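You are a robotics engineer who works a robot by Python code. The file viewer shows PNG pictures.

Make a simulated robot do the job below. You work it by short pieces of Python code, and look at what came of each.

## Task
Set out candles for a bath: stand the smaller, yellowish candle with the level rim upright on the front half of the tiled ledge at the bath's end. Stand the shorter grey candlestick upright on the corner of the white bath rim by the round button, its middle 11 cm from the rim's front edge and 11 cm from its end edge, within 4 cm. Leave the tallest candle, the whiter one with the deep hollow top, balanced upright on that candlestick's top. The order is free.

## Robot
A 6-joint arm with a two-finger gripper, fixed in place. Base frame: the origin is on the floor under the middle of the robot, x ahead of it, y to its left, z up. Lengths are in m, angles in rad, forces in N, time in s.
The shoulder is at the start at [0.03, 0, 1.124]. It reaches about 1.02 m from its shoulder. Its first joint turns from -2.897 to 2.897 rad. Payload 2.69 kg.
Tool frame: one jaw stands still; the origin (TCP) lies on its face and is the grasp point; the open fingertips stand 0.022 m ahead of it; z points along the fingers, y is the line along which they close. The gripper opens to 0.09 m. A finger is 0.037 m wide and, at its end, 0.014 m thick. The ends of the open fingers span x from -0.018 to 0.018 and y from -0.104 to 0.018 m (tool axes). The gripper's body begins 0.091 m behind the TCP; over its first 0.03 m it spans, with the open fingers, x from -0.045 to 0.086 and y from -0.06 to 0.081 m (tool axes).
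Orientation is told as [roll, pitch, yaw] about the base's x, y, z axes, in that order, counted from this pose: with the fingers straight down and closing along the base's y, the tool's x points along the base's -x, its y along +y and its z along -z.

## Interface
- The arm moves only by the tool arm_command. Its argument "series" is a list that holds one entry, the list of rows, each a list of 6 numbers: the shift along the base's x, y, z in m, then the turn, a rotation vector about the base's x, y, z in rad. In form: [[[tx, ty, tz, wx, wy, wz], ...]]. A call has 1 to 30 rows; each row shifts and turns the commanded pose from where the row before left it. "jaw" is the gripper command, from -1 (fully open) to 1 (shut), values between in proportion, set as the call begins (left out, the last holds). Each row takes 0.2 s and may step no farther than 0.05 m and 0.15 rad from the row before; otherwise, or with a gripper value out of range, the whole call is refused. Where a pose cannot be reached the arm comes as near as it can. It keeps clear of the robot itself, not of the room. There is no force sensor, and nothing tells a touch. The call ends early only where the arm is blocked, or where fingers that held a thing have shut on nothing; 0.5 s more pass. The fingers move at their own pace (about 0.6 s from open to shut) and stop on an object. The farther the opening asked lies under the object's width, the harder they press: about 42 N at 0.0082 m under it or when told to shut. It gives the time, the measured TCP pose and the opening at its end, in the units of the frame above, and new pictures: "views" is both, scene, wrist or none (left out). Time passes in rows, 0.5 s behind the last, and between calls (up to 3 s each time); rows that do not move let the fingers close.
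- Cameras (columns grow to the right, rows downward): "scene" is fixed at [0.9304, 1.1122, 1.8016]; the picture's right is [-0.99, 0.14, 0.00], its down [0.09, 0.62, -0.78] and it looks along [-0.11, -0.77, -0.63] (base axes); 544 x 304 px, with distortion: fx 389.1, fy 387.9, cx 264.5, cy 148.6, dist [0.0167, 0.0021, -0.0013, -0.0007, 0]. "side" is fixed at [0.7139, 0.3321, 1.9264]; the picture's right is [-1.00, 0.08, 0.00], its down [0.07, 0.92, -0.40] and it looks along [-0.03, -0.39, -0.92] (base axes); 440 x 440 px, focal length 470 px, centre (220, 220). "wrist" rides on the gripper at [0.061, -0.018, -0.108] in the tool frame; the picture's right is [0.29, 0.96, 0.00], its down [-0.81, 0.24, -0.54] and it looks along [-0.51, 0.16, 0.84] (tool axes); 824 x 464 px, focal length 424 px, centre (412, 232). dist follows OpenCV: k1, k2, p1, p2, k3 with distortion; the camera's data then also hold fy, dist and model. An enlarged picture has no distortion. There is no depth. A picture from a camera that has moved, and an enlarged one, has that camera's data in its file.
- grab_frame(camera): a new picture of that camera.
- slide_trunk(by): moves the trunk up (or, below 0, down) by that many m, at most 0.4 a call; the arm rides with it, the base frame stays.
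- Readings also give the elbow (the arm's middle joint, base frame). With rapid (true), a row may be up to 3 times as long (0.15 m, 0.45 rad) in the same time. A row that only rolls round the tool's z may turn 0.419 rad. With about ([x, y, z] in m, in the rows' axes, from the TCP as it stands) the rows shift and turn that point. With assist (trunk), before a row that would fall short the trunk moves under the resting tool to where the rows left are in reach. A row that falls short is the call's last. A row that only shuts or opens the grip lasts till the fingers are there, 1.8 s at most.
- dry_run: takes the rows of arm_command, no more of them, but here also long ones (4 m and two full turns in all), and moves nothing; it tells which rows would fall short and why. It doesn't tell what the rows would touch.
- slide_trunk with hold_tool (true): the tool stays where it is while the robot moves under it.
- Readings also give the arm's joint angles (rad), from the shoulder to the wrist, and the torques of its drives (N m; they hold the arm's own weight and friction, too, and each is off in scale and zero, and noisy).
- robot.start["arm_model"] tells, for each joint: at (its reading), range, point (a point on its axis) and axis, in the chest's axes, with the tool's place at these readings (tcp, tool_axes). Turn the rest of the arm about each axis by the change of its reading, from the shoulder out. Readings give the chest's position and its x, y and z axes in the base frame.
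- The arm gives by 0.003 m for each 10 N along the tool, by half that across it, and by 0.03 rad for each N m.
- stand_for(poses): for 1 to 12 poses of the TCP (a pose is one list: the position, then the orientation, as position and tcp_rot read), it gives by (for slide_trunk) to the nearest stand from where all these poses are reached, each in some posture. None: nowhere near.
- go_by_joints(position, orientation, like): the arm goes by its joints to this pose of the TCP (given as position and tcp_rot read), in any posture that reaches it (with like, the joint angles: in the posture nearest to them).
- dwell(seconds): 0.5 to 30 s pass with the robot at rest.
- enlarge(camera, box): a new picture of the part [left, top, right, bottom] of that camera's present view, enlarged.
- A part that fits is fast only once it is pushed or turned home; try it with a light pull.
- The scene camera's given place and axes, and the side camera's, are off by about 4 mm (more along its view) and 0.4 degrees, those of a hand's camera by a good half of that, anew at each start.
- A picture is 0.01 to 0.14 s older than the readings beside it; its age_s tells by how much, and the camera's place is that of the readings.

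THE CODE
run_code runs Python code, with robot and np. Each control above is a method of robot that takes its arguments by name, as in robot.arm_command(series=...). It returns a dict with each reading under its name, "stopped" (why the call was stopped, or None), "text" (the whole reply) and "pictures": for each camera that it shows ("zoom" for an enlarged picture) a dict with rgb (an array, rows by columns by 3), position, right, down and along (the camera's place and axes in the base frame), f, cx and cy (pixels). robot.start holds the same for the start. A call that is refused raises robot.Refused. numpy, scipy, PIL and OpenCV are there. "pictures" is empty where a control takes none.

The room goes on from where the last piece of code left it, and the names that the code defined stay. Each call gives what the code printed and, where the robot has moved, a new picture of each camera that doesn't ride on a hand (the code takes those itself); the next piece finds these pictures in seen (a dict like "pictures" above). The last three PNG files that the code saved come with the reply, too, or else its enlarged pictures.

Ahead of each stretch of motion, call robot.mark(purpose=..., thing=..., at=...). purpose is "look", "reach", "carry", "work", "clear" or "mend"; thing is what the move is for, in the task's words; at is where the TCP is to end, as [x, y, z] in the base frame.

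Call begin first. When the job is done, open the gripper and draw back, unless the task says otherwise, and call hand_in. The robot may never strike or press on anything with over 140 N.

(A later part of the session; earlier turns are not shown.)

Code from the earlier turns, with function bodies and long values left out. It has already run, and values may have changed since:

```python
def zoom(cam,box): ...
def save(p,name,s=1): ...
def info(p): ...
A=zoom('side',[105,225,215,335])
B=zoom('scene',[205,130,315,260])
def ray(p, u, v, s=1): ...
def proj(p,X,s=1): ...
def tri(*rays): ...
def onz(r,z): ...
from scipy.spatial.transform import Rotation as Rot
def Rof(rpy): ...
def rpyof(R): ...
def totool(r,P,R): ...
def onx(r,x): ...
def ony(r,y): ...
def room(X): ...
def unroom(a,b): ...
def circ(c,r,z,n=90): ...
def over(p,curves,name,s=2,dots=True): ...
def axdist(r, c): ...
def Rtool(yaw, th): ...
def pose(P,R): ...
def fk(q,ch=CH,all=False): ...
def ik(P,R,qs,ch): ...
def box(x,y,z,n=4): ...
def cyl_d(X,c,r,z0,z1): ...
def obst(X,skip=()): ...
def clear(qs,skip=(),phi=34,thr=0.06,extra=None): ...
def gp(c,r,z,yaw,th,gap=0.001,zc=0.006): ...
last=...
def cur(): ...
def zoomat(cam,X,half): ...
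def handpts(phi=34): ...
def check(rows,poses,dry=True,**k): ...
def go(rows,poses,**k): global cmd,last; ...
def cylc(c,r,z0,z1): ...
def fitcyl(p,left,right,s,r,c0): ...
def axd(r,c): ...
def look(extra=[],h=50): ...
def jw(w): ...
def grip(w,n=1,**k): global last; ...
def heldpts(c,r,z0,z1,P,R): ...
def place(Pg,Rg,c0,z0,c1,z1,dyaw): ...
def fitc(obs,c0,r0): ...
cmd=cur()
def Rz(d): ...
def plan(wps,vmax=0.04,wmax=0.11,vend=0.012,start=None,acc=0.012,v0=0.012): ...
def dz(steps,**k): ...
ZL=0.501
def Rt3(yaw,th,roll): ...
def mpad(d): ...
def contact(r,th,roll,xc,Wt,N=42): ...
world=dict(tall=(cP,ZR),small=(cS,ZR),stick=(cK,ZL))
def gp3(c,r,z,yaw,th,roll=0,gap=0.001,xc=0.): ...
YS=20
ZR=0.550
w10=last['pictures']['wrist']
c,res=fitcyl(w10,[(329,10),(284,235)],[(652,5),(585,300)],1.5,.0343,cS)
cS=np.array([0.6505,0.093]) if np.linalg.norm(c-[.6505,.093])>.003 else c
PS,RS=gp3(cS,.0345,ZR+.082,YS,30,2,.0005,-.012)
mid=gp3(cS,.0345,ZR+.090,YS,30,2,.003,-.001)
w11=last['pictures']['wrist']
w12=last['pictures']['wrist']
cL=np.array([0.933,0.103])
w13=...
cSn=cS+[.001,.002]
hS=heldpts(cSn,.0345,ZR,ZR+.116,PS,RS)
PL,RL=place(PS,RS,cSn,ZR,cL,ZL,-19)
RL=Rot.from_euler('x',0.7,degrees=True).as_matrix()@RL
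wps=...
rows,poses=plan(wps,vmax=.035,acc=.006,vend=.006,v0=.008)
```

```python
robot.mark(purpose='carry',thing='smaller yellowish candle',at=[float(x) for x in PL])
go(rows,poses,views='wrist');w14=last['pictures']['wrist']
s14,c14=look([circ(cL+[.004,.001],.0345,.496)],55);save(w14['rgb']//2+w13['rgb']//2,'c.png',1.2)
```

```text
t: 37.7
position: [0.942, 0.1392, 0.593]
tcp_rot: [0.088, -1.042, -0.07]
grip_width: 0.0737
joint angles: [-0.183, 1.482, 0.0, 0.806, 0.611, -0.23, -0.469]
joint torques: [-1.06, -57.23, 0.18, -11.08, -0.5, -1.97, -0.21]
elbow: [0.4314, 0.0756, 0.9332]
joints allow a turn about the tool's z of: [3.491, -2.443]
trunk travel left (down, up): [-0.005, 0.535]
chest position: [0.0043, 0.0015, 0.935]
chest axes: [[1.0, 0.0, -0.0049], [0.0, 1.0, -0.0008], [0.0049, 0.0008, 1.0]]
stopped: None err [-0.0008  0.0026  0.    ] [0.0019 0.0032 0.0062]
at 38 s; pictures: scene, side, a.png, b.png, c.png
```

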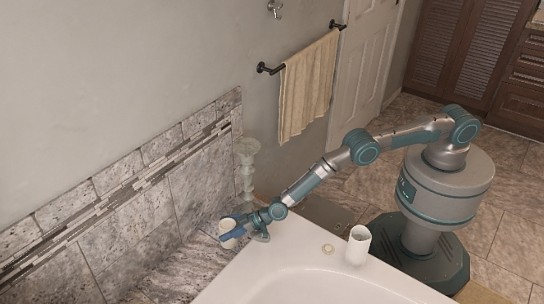

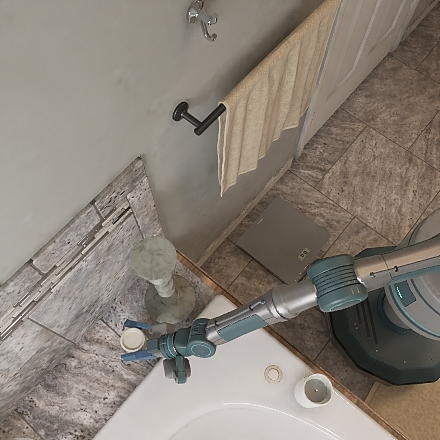

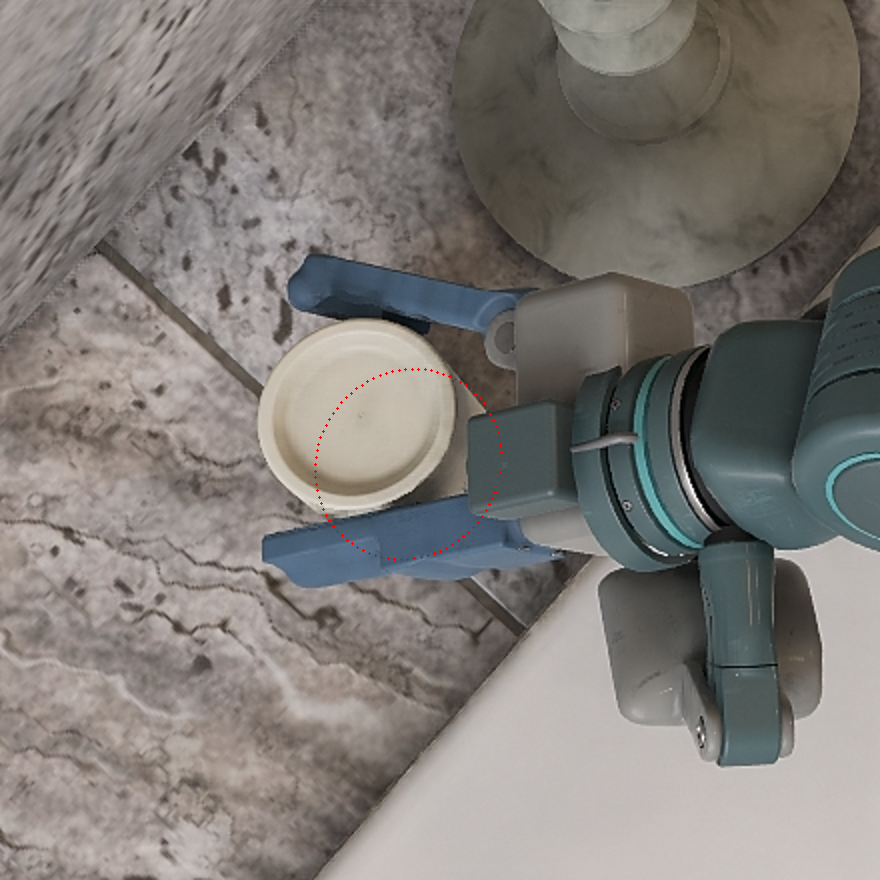

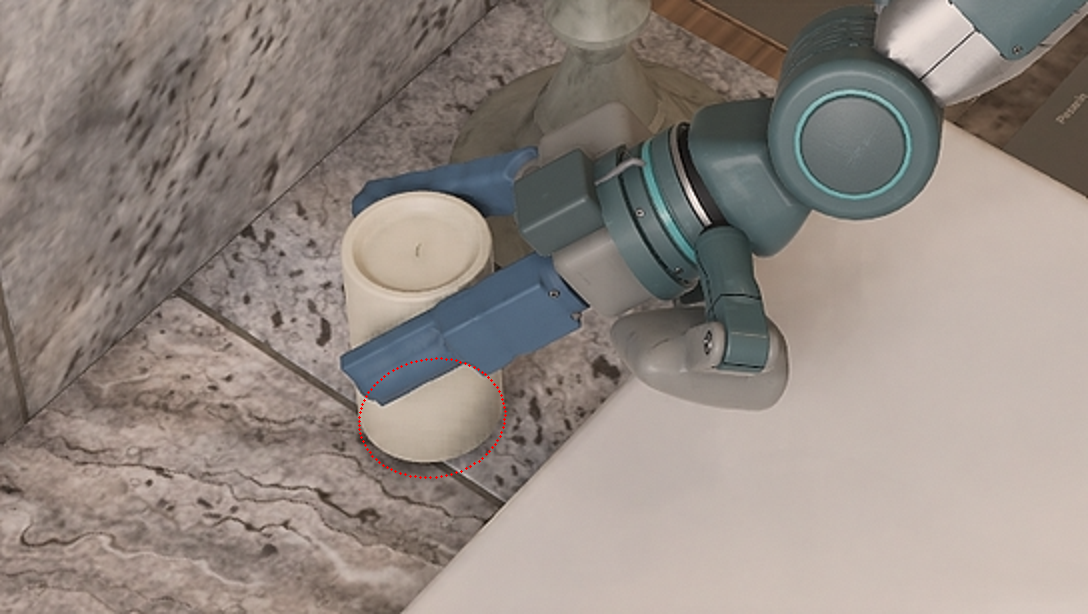

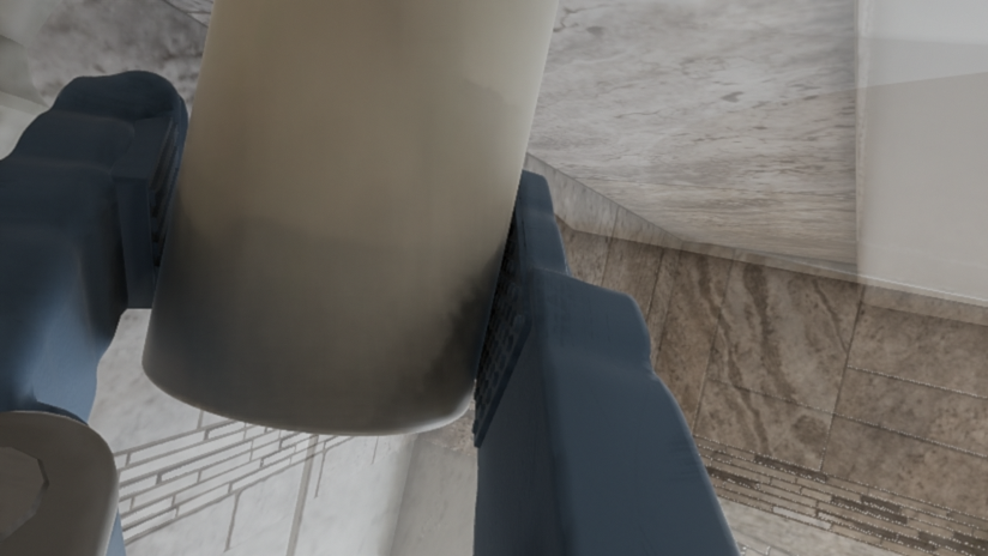

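```python
dz([-.005,-.0035,-.002])
```

```text
t: 38.6
position: [0.9427, 0.1372, 0.5825]
tcp_rot: [0.084, -1.044, -0.066]
grip_width: 0.0737
joint angles: [-0.183, 1.501, 0.0, 0.791, 0.6, -0.236, -0.461]
joint torques: [-0.56, -56.42, 0.16, -11.15, -0.43, -1.75, -0.2]
elbow: [0.431, 0.0725, 0.925]
joints allow a turn about the tool's z of: [3.491, -2.443]
trunk travel left (down, up): [-0.005, 0.535]
chest position: [0.0043, 0.0015, 0.935]
chest axes: [[1.0, 0.0, -0.005], [0.0, 1.0, -0.0008], [0.005, 0.0008, 1.0]]
stopped: None err [-0.0001  0.0006  0.    ] [-0.0003  0.0014  0.0067]
at 39 s; pictures: scene, side
```

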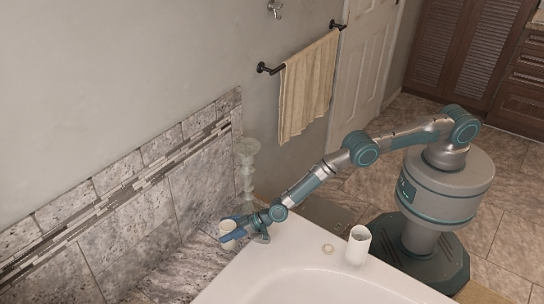

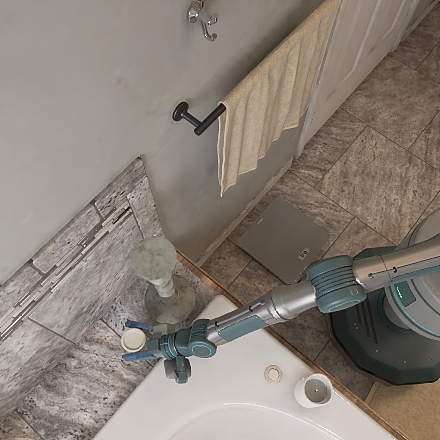

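```python
dz([-.002]);s15,c15=look([],45)
```

```text
t: 39.4
position: [0.9427, 0.1375, 0.5823]
tcp_rot: [0.077, -1.046, -0.059]
grip_width: 0.0737
joint angles: [-0.183, 1.504, 0.0, 0.785, 0.606, -0.236, -0.471]
joint torques: [1.34, -49.89, 0.17, -9.29, 0.08, -1.01, -0.1]
elbow: [0.4283, 0.0747, 0.9249]
joints allow a turn about the tool's z of: [3.491, -2.443]
trunk travel left (down, up): [-0.005, 0.535]
chest position: [0.0038, 0.0016, 0.9351]
chest axes: [[1.0, 0.0, -0.0044], [0.0, 1.0, -0.0008], [0.0044, 0.0008, 1.0]]
stopped: None err [-0.0001  0.0009  0.0018] [-0.0039 -0.0004  0.0077]
at 39 s; pictures: scene, side, a.png, b.png
```

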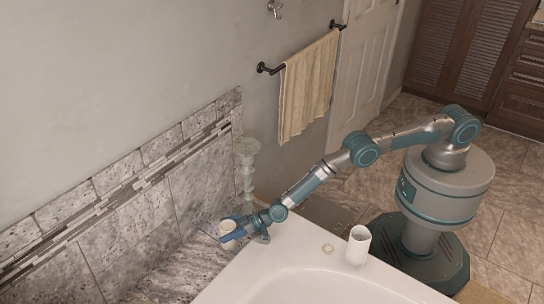

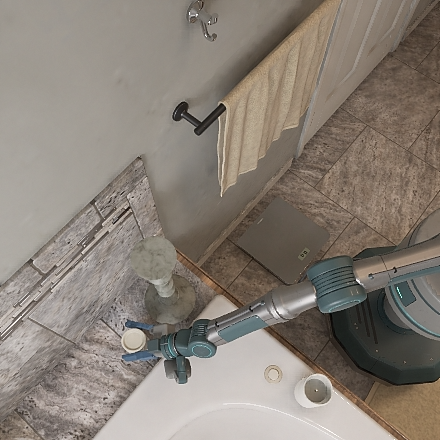

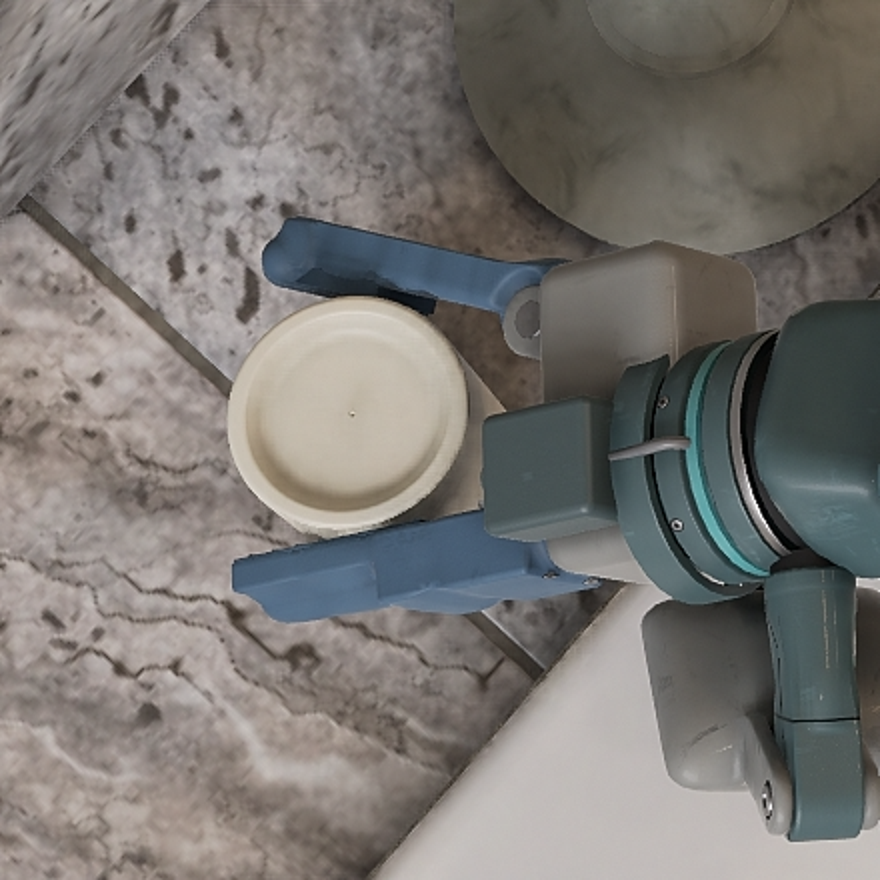

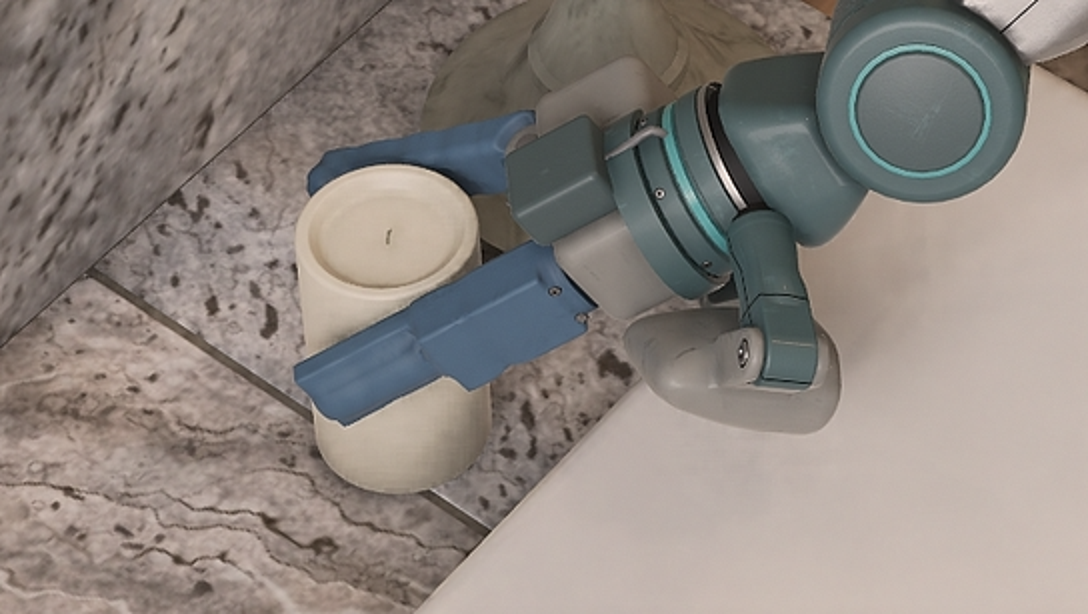

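```python
robot.mark(purpose='clear',thing='smaller yellowish candle',at=[0.88,0.145,0.66])
dz([.001],jaw=-1,views='wrist');w16=last['pictures']['wrist']
cK=np.array([0.837,-0.031]);world.update(small=(cL,ZL),stick=(cK,ZL))
YK=4
PK,RK=gp3(cK,.028,.840,YK,2,0,.0005,-.009)
preK=gp3(cK,.028,.840,YK,2,0,.008,.055)
wps=[(cmd[0]+[-.012,.003,.016],cmd[1]),(np.array([.885,.147,.66]),Rt3(1,25,1)),(np.array([.775,.125,.76]),Rt3(2,13,0)),(np.array([.75,.04,.825]),Rt3(YK,4,0)),preK]
rows,poses=plan(wps,v0=.008,acc=.008);check(rows,poses)
r2,p2=plan([(PK,RK)],start=preK);check(r2,p2,dry=False)
over(w16,cylc(cL,.0345,ZL+.06,ZL+.116),'c.png',1.2)
```

```text
t: 40.0
position: [0.9409, 0.1386, 0.5835]
tcp_rot: [0.087, -1.042, -0.076]
grip_width: 0.0896
joint angles: [-0.187, 1.504, 0.0, 0.787, 0.63, -0.239, -0.483]
joint torques: [2.0, -49.33, 0.07, -8.32, 0.1, -1.01, -0.06]
elbow: [0.4313, 0.0742, 0.9211]
joints allow a turn about the tool's z of: [3.491, -2.443]
trunk travel left (down, up): [-0.005, 0.535]
chest position: [0.0038, 0.0009, 0.9357]
chest axes: [[1.0, 0.0001, -0.0042], [-0.0001, 1.0, -0.0009], [0.0042, 0.0009, 1.0]]
stopped: None err [-0.0019  0.002   0.002 ] [ 0.0014  0.0033 -0.0007]
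15 rows; ikerr 0.0 qend [ 0.03  0.84  0.    1.89 -0.11 -1.13  0.04] maxdq [0.06 0.09 0.   0.17 0.09 0.12 0.08] q5 -1.17 -0.22
{('fix', 'small'): (-0.002, 0), ('fix', 'stick'): (0.019, 15), ('fix', 'rim'): (0.037, 0), ('fix', 'ledge'): (0.054, 0), ('mov', 'small'): (0.006, 0), ('mov', 'stick'): (0.034, 7), ('body', 'small'): (0.034, 0), ('body', 'rim'): (0.011, 0)}
every row is in reach
4 rows; ikerr 0.0 qend [ 0.03  0.93  0.    1.66 -0.12 -0.99  0.06] maxdq [0.   0.03 0.   0.08 0.   0.05 0.01] q5 -1.13 -0.99
{('fix', 'stick'): (-0.0, 4), ('mov', 'stick'): (0.022, 4), ('body', 'stick'): (0.026, 4)}
at 40 s; pictures: scene, side, c.png
```

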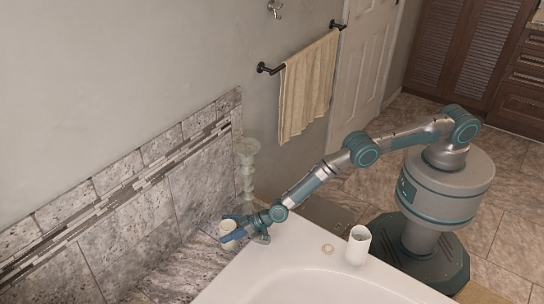

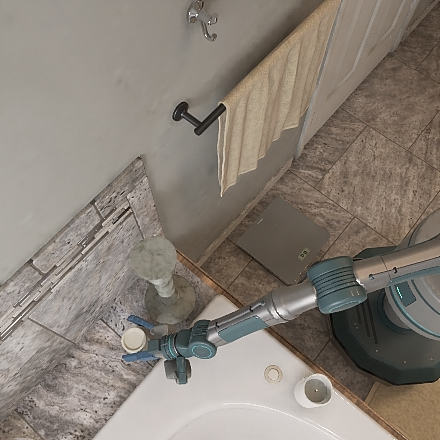

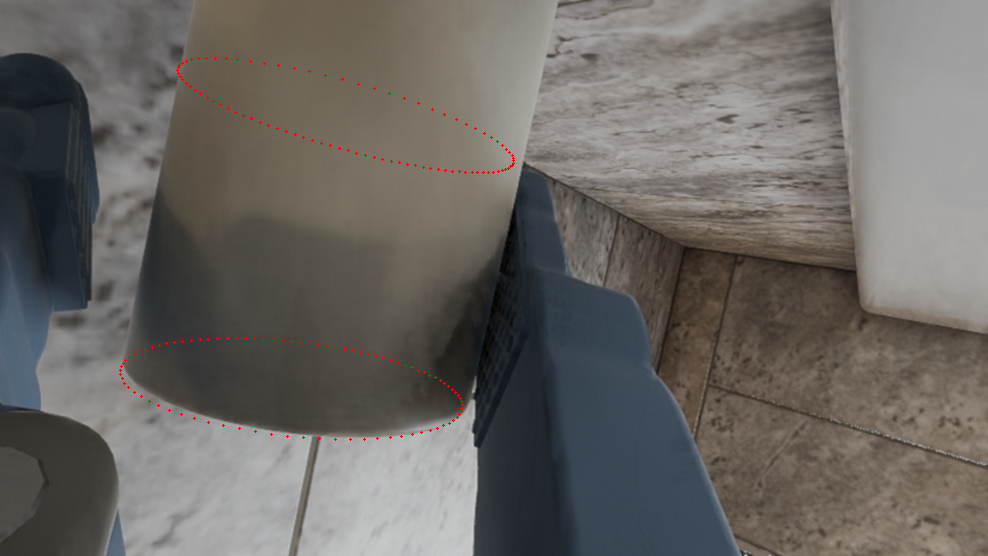

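```python
wps=[(cmd[0]+[-.008,.004,.007],cmd[1]),(np.array([.885,.149,.66]),Rt3(1,25,1)),(np.array([.775,.128,.76]),Rt3(2,13,0)),(np.array([.75,.04,.825]),Rt3(YK,4,0)),preK]
rows,poses=plan(wps,v0=.008,acc=.008);check(rows,poses)
robot.mark(purpose='reach',thing='shorter grey candlestick',at=[float(x) for x in PK])
go(rows,poses,views='wrist');w17=last['pictures']['wrist']
def kc(c,z): return [circ(c,.0265,z+.3216),circ(c,.053,z+.394),circ(c,.033,z+.279)]
s17,c17=look([],60);over(w17,kc(cK,ZL),'c.png',1.5)
```

```text
15 rows; ikerr 0.0 qend [ 0.03  0.84  0.    1.89 -0.11 -1.13  0.04] maxdq [0.06 0.1  0.   0.17 0.09 0.12 0.08] q5 -1.17 -0.22
{('fix', 'small'): (-0.002, 0), ('fix', 'stick'): (0.019, 15), ('fix', 'rim'): (0.037, 0), ('fix', 'ledge'): (0.054, 0), ('mov', 'small'): (0.006, 0), ('mov', 'stick'): (0.036, 7), ('body', 'small'): (0.034, 0), ('body', 'rim'): (0.011, 0)}
every row is in reach
t: 44.2
position: [0.7808, 0.0037, 0.8394]
tcp_rot: [0.095, -1.532, -0.022]
grip_width: 0.0896
joint angles: [0.028, 0.829, 0.0, 1.908, -0.113, -1.133, 0.049]
joint torques: [-0.72, -38.74, 0.16, -7.16, 0.21, -1.51, -0.12]
elbow: [0.3553, -0.0091, 1.1827]
joints allow a turn about the tool's z of: [2.967, -2.967]
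trunk travel left (down, up): [-0.005, 0.535]
chest position: [0.0044, 0.0003, 0.9346]
chest axes: [[1.0, 0.0, -0.0036], [0.0, 1.0, 0.0001], [0.0036, -0.0001, 1.0]]
stopped: None err [ 0.0012  0.0026 -0.0006] [0.0034 0.004  0.0031]
at 44 s; pictures: scene, side, a.png, b.png, c.png
```

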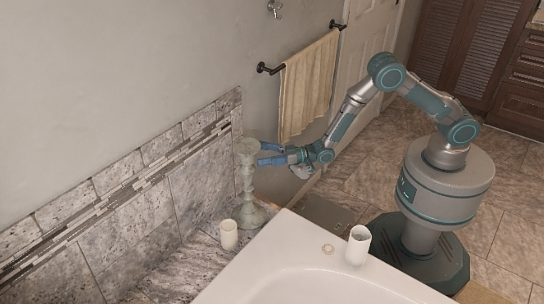

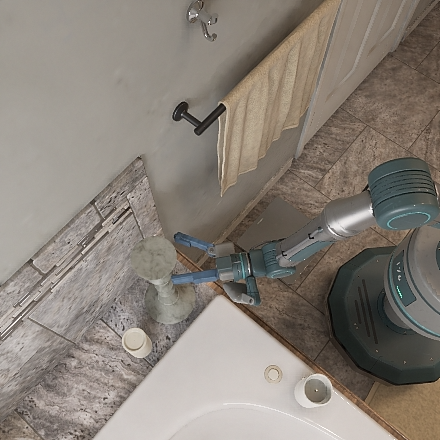

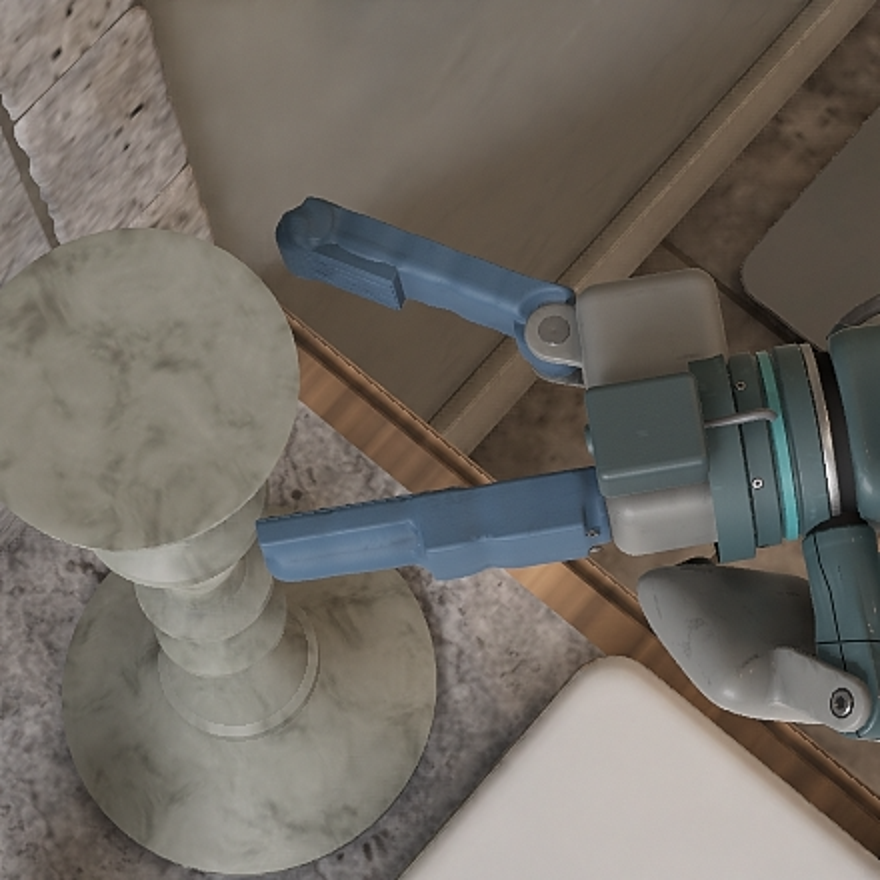

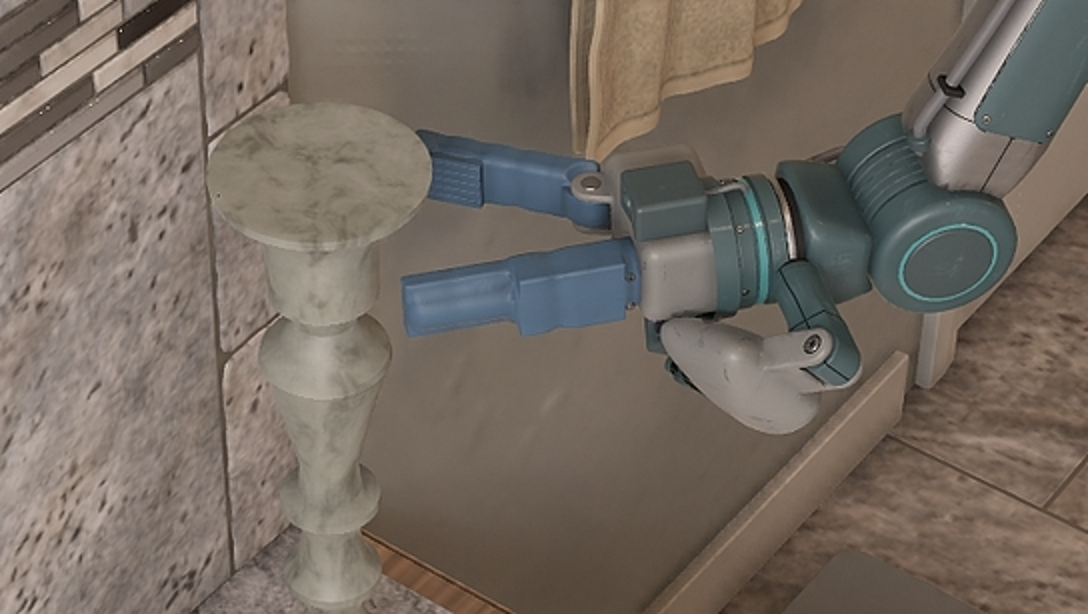

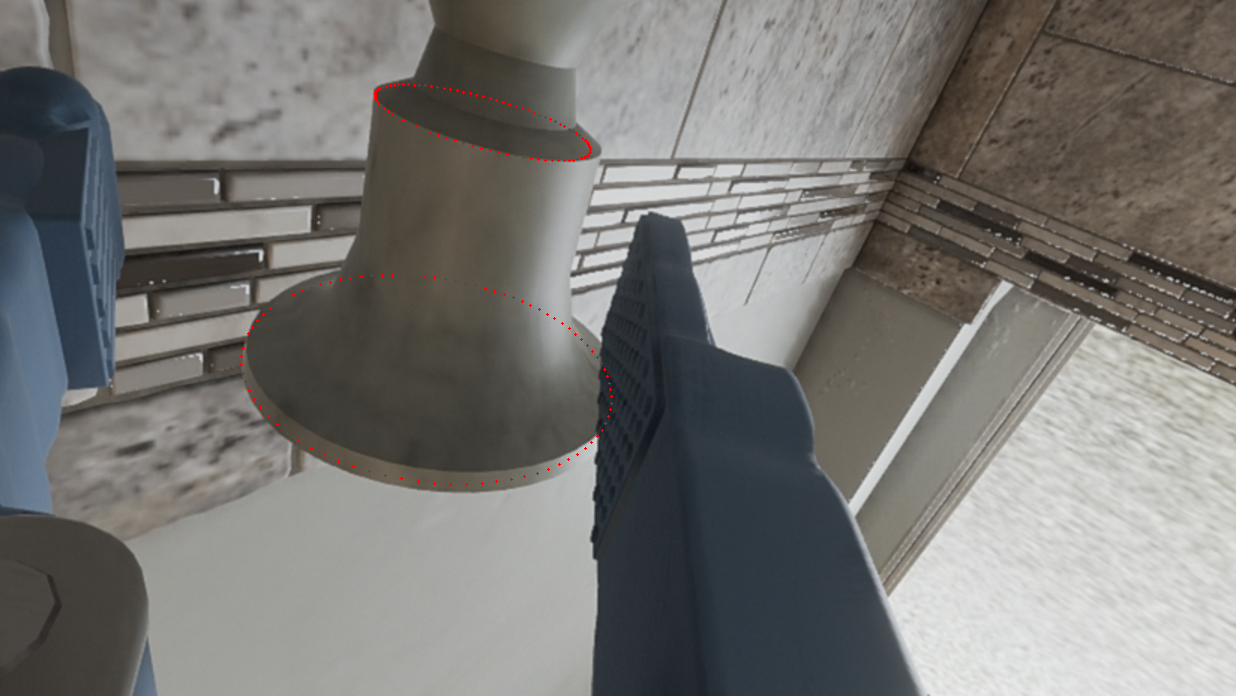

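```python
print(fitcyl(w17,[(374,105),(363,200)],[(600,160),(576,262)],1.5,.0277,cK))
print([axdist(ray(w17,*uv,1.5),[.836,-.0298]) for uv in[(375,93),(363,200),(355,245),(601,153),(576,262),(571,300)]])
cK=np.array([0.836,-0.0298]);world['stick']=(cK,ZL)
bias=np.array([0,.0012,0])
PK,RK=gp3(cK,.028,.841,YK,2,0,.0008,-.009);PK=PK-bias
mid=gp3(cK,.028,.841,YK,2,0,.003,.005)
rows,poses=plan([mid,(PK,RK)],vend=.006);check(rows,poses)
robot.mark(purpose='reach',thing='shorter grey candlestick',at=[float(x) for x in PK])
go(rows,poses,jaw=jw(.078),views='wrist');w18=last['pictures']['wrist']
s18,c18=look([],60);over(w18,kc(cK,ZL),'c.png',1.5)
```

```text
(array([ 0.8334, -0.0292]), array([-0.0002,  0.0002, -0.0006,  0.0006]))
[(0.0275, 0.8219), (0.0279, 0.8483), (0.0288, 0.8608), (-0.0278, 0.8218), (-0.0292, 0.8521), (-0.0307, 0.8635)]
5 rows; ikerr 0.0 qend [ 0.03  0.93  0.    1.67 -0.12 -0.99  0.06] maxdq [0.   0.02 0.   0.07 0.   0.04 0.01] q5 -1.13 -0.99
{('fix', 'stick'): (-0.001, 5), ('mov', 'stick'): (0.023, 5), ('body', 'stick'): (0.026, 5)}
every row is in reach
t: 45.5
position: [0.8424, 0.0022, 0.8403]
tcp_rot: [0.081, -1.531, -0.007]
grip_width: 0.0777
joint angles: [0.03, 0.913, 0.0, 1.684, -0.126, -0.995, 0.068]
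joint torques: [1.07, -42.8, 0.22, -7.77, 0.73, -1.42, -0.07]
elbow: [0.3756, -0.0104, 1.1516]
joints allow a turn about the tool's z of: [2.793, -2.967]
trunk travel left (down, up): [-0.005, 0.535]
chest position: [0.0045, 0.0005, 0.9346]
chest axes: [[1.0, 0.0002, -0.0038], [-0.0002, 1.0, -0.0001], [0.0038, 0.0001, 1.0]]
stopped: None err [-0.0006  0.0038 -0.0007] [0.0029 0.005  0.0041]
at 45 s; pictures: scene, side, a.png, b.png, c.png
```

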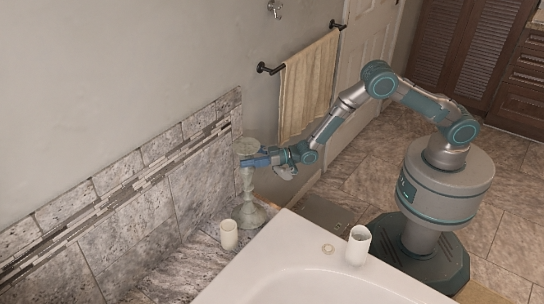

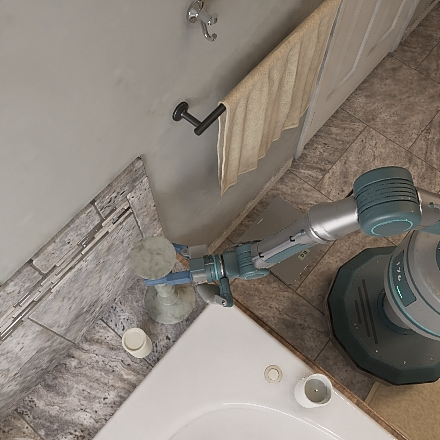

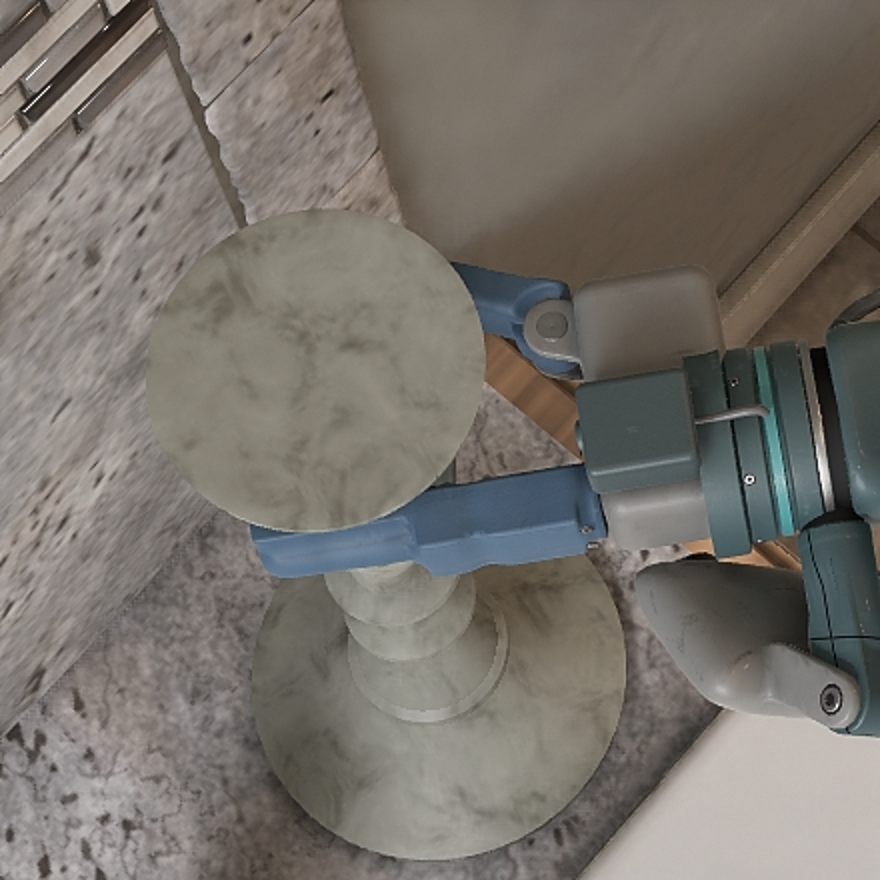

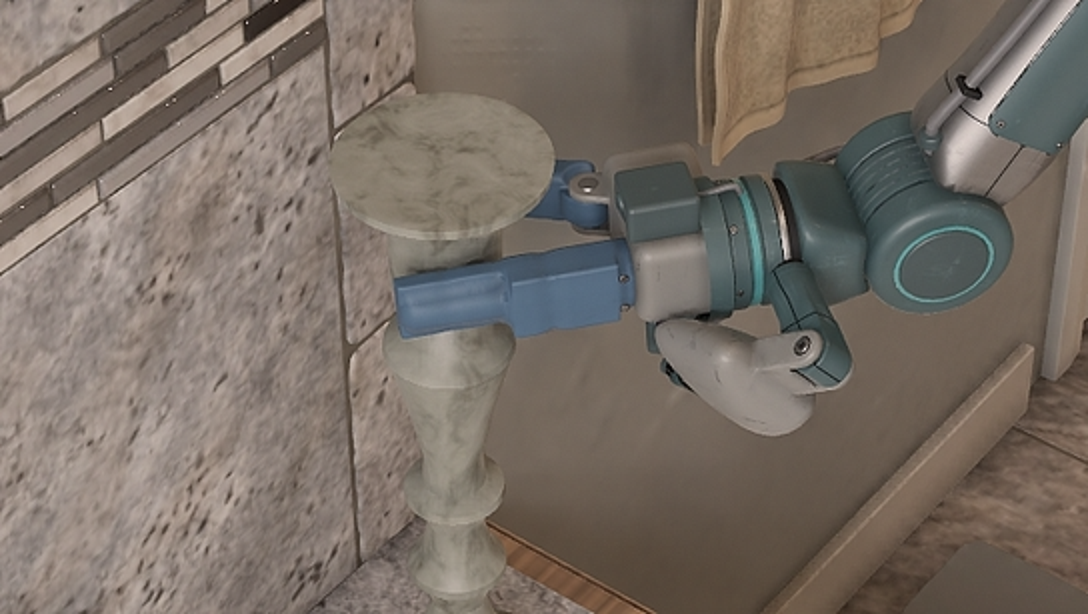

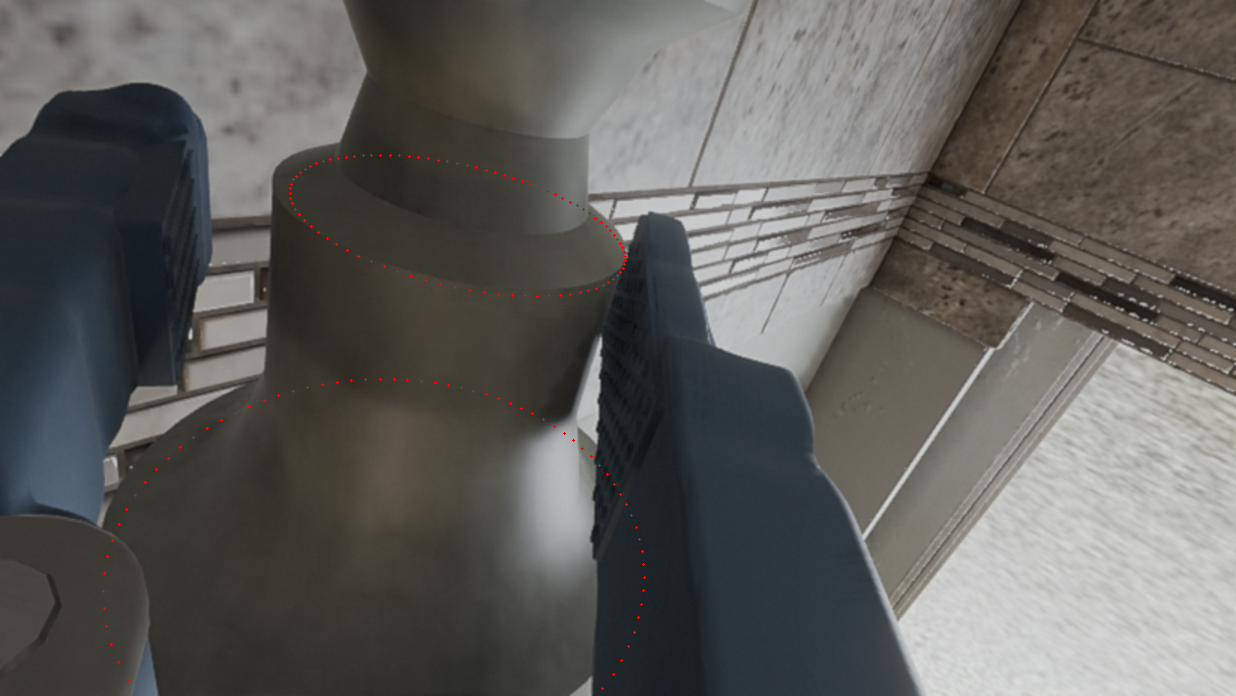

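```python
go([[0,-.0025,0,0,0,0],[0]*6,[0]*6],[(cmd[0]+[0,-.0025,0],cmd[1])],jaw=jw(.04),views='wrist');w19=last['pictures']['wrist']
PK=cmd[0];PgK,RgK=cur()
cG=unroom(.11,.11);print('goal',cG)
PKp,RKp=place(PK,RK,cK,ZL,cG,ZR,8)
if .048<last['grip_width']<.064:
    robot.mark(purpose='carry',thing='shorter grey candlestick',at=[float(x) for x in PKp])
    dz([.004,.006,.006],views='wrist');w20=last['pictures']['wrist']
    save(np.vstack([w18['rgb']//2+w19['rgb']//2,w19['rgb']//2+w20['rgb']//2]),'c.png',1.2)
    B2=zoom('scene',[205,130,315,260]);save(B2,'b.png',2)
    C2=zoom('side',[170,280,290,400]);over(C2,[circ(cG,.078,.544),np.c_[np.array([unroom(a,0) for a in np.linspace(0,.3,40)]),np.full(40,.535)],np.c_[np.array([unroom(0,a) for a in np.linspace(0,.3,40)]),np.full(40,.535)]],'a.png')
```

```text
t: 46.1
position: [0.843, -0.0029, 0.8412]
tcp_rot: [0.047, -1.54, 0.027]
grip_width: 0.0656
joint angles: [0.035, 0.916, 0.0, 1.682, -0.129, -1.005, 0.068]
joint torques: [1.13, -41.56, 0.07, -7.84, 0.77, -1.45, -0.12]
elbow: [0.375, -0.0132, 1.1505]
joints allow a turn about the tool's z of: [2.793, -2.967]
trunk travel left (down, up): [-0.005, 0.535]
chest position: [0.0045, 0.0005, 0.9346]
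chest axes: [[1.0, 0.0001, -0.0038], [-0.0001, 1.0, -0.0001], [0.0038, 0.0001, 1.0]]
stopped: None err [0.     0.0012 0.0002] [ 0.0017 -0.004   0.0042]
goal [0.6862 0.1226]
at 46 s; pictures: scene, side
```

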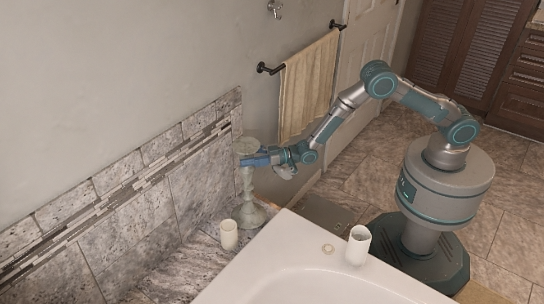

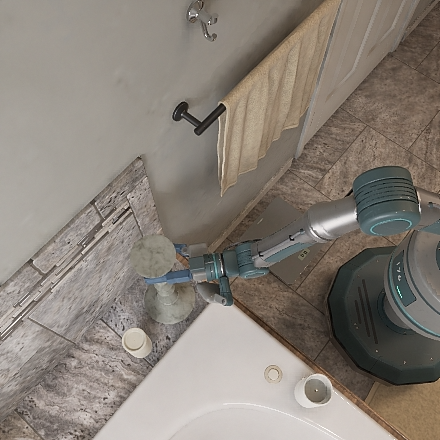

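```python
last=robot.dwell(seconds=.5);print(last['text'])
w19b=robot.grab_frame(camera='wrist')['pictures']['wrist']
save(np.vstack([w19['rgb'],w19b['rgb']]),'c.png',1.2)
```

```text
t: 46.6
position: [0.843, -0.0027, 0.8411]
tcp_rot: [0.029, -1.539, 0.044]
grip_width: 0.0656
joint angles: [0.035, 0.916, 0.0, 1.682, -0.129, -1.005, 0.068]
joint torques: [1.48, -41.98, 0.06, -7.77, 0.64, -1.25, -0.05]
elbow: [0.375, -0.0132, 1.1505]
trunk travel left (down, up): [-0.005, 0.535]
chest position: [0.0045, 0.0005, 0.9346]
chest axes: [[1.0, 0.0, -0.0037], [0.0, 1.0, -0.0001], [0.0037, 0.0001, 1.0]]
at 47 s; pictures: scene, side, c.png
```

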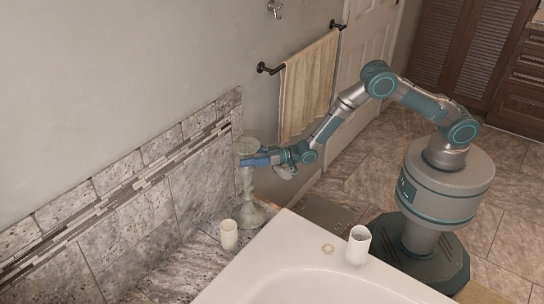

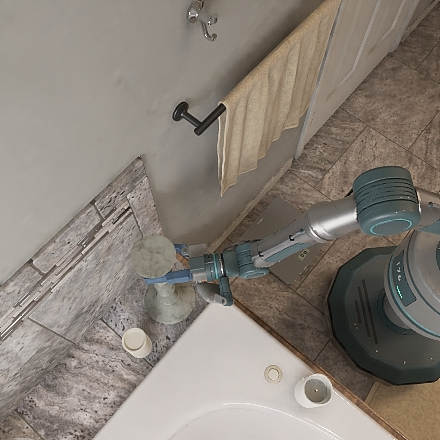

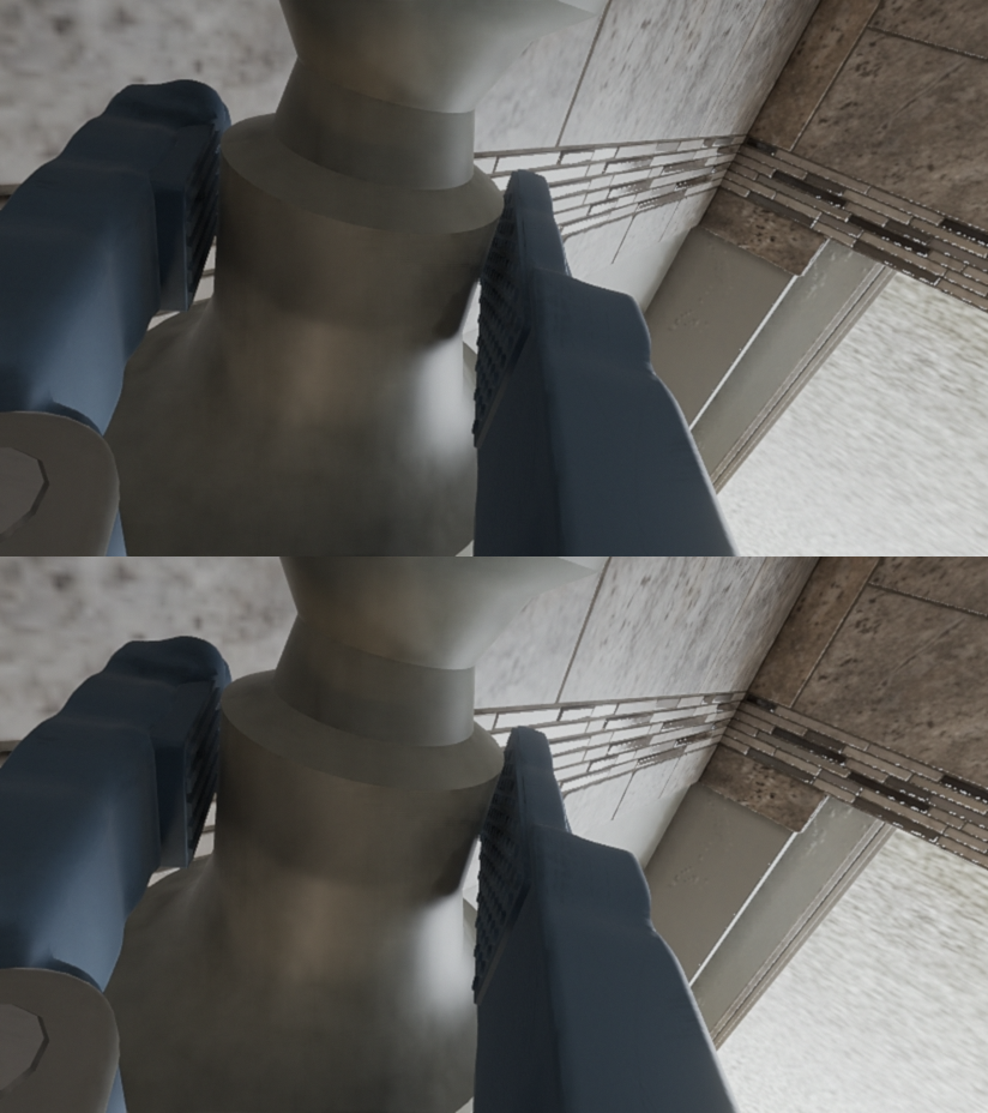

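```python
robot.mark(purpose='carry',thing='shorter grey candlestick',at=[float(x) for x in PKp])
B1=zoom('scene',[205,130,315,260]);A1=zoom('side',[105,225,215,335])
dz([.004,.005,.006],views='wrist');w20=last['pictures']['wrist']
save(np.vstack([w18['rgb']//2+w19['rgb']//2,w19['rgb']//2+w20['rgb']//2]),'c.png',1.2)
B2=zoom('scene',[205,130,315,260]);A2=zoom('side',[105,225,215,335])
save(np.hstack([B['rgb'][:,180:320],B1['rgb'][:,180:320],B2['rgb'][:,180:320]]),'b.png',3)
save(np.hstack([A['rgb'][:,80:380],A1['rgb'][:,80:380],A2['rgb'][:,80:380]]),'a.png',2)
```

```text
t: 47.8
position: [0.8435, -0.0027, 0.8561]
tcp_rot: [0.199, -1.535, -0.121]
grip_width: 0.0656
joint angles: [0.035, 0.883, 0.0, 1.695, -0.133, -0.981, 0.077]
joint torques: [-0.49, -51.56, 0.09, -11.37, 0.14, -3.73, -0.3]
elbow: [0.3682, -0.0117, 1.1647]
joints allow a turn about the tool's z of: [2.793, -2.967]
trunk travel left (down, up): [-0.005, 0.535]
chest position: [0.0054, 0.0004, 0.9352]
chest axes: [[1.0, 0.0, -0.0048], [0.0, 1.0, 0.0001], [0.0048, -0.0001, 1.0]]
stopped: None err [0.0005 0.0014 0.0001] [0.007  0.0007 0.0081]
at 48 s; pictures: scene, side, c.png, b.png, a.png
```

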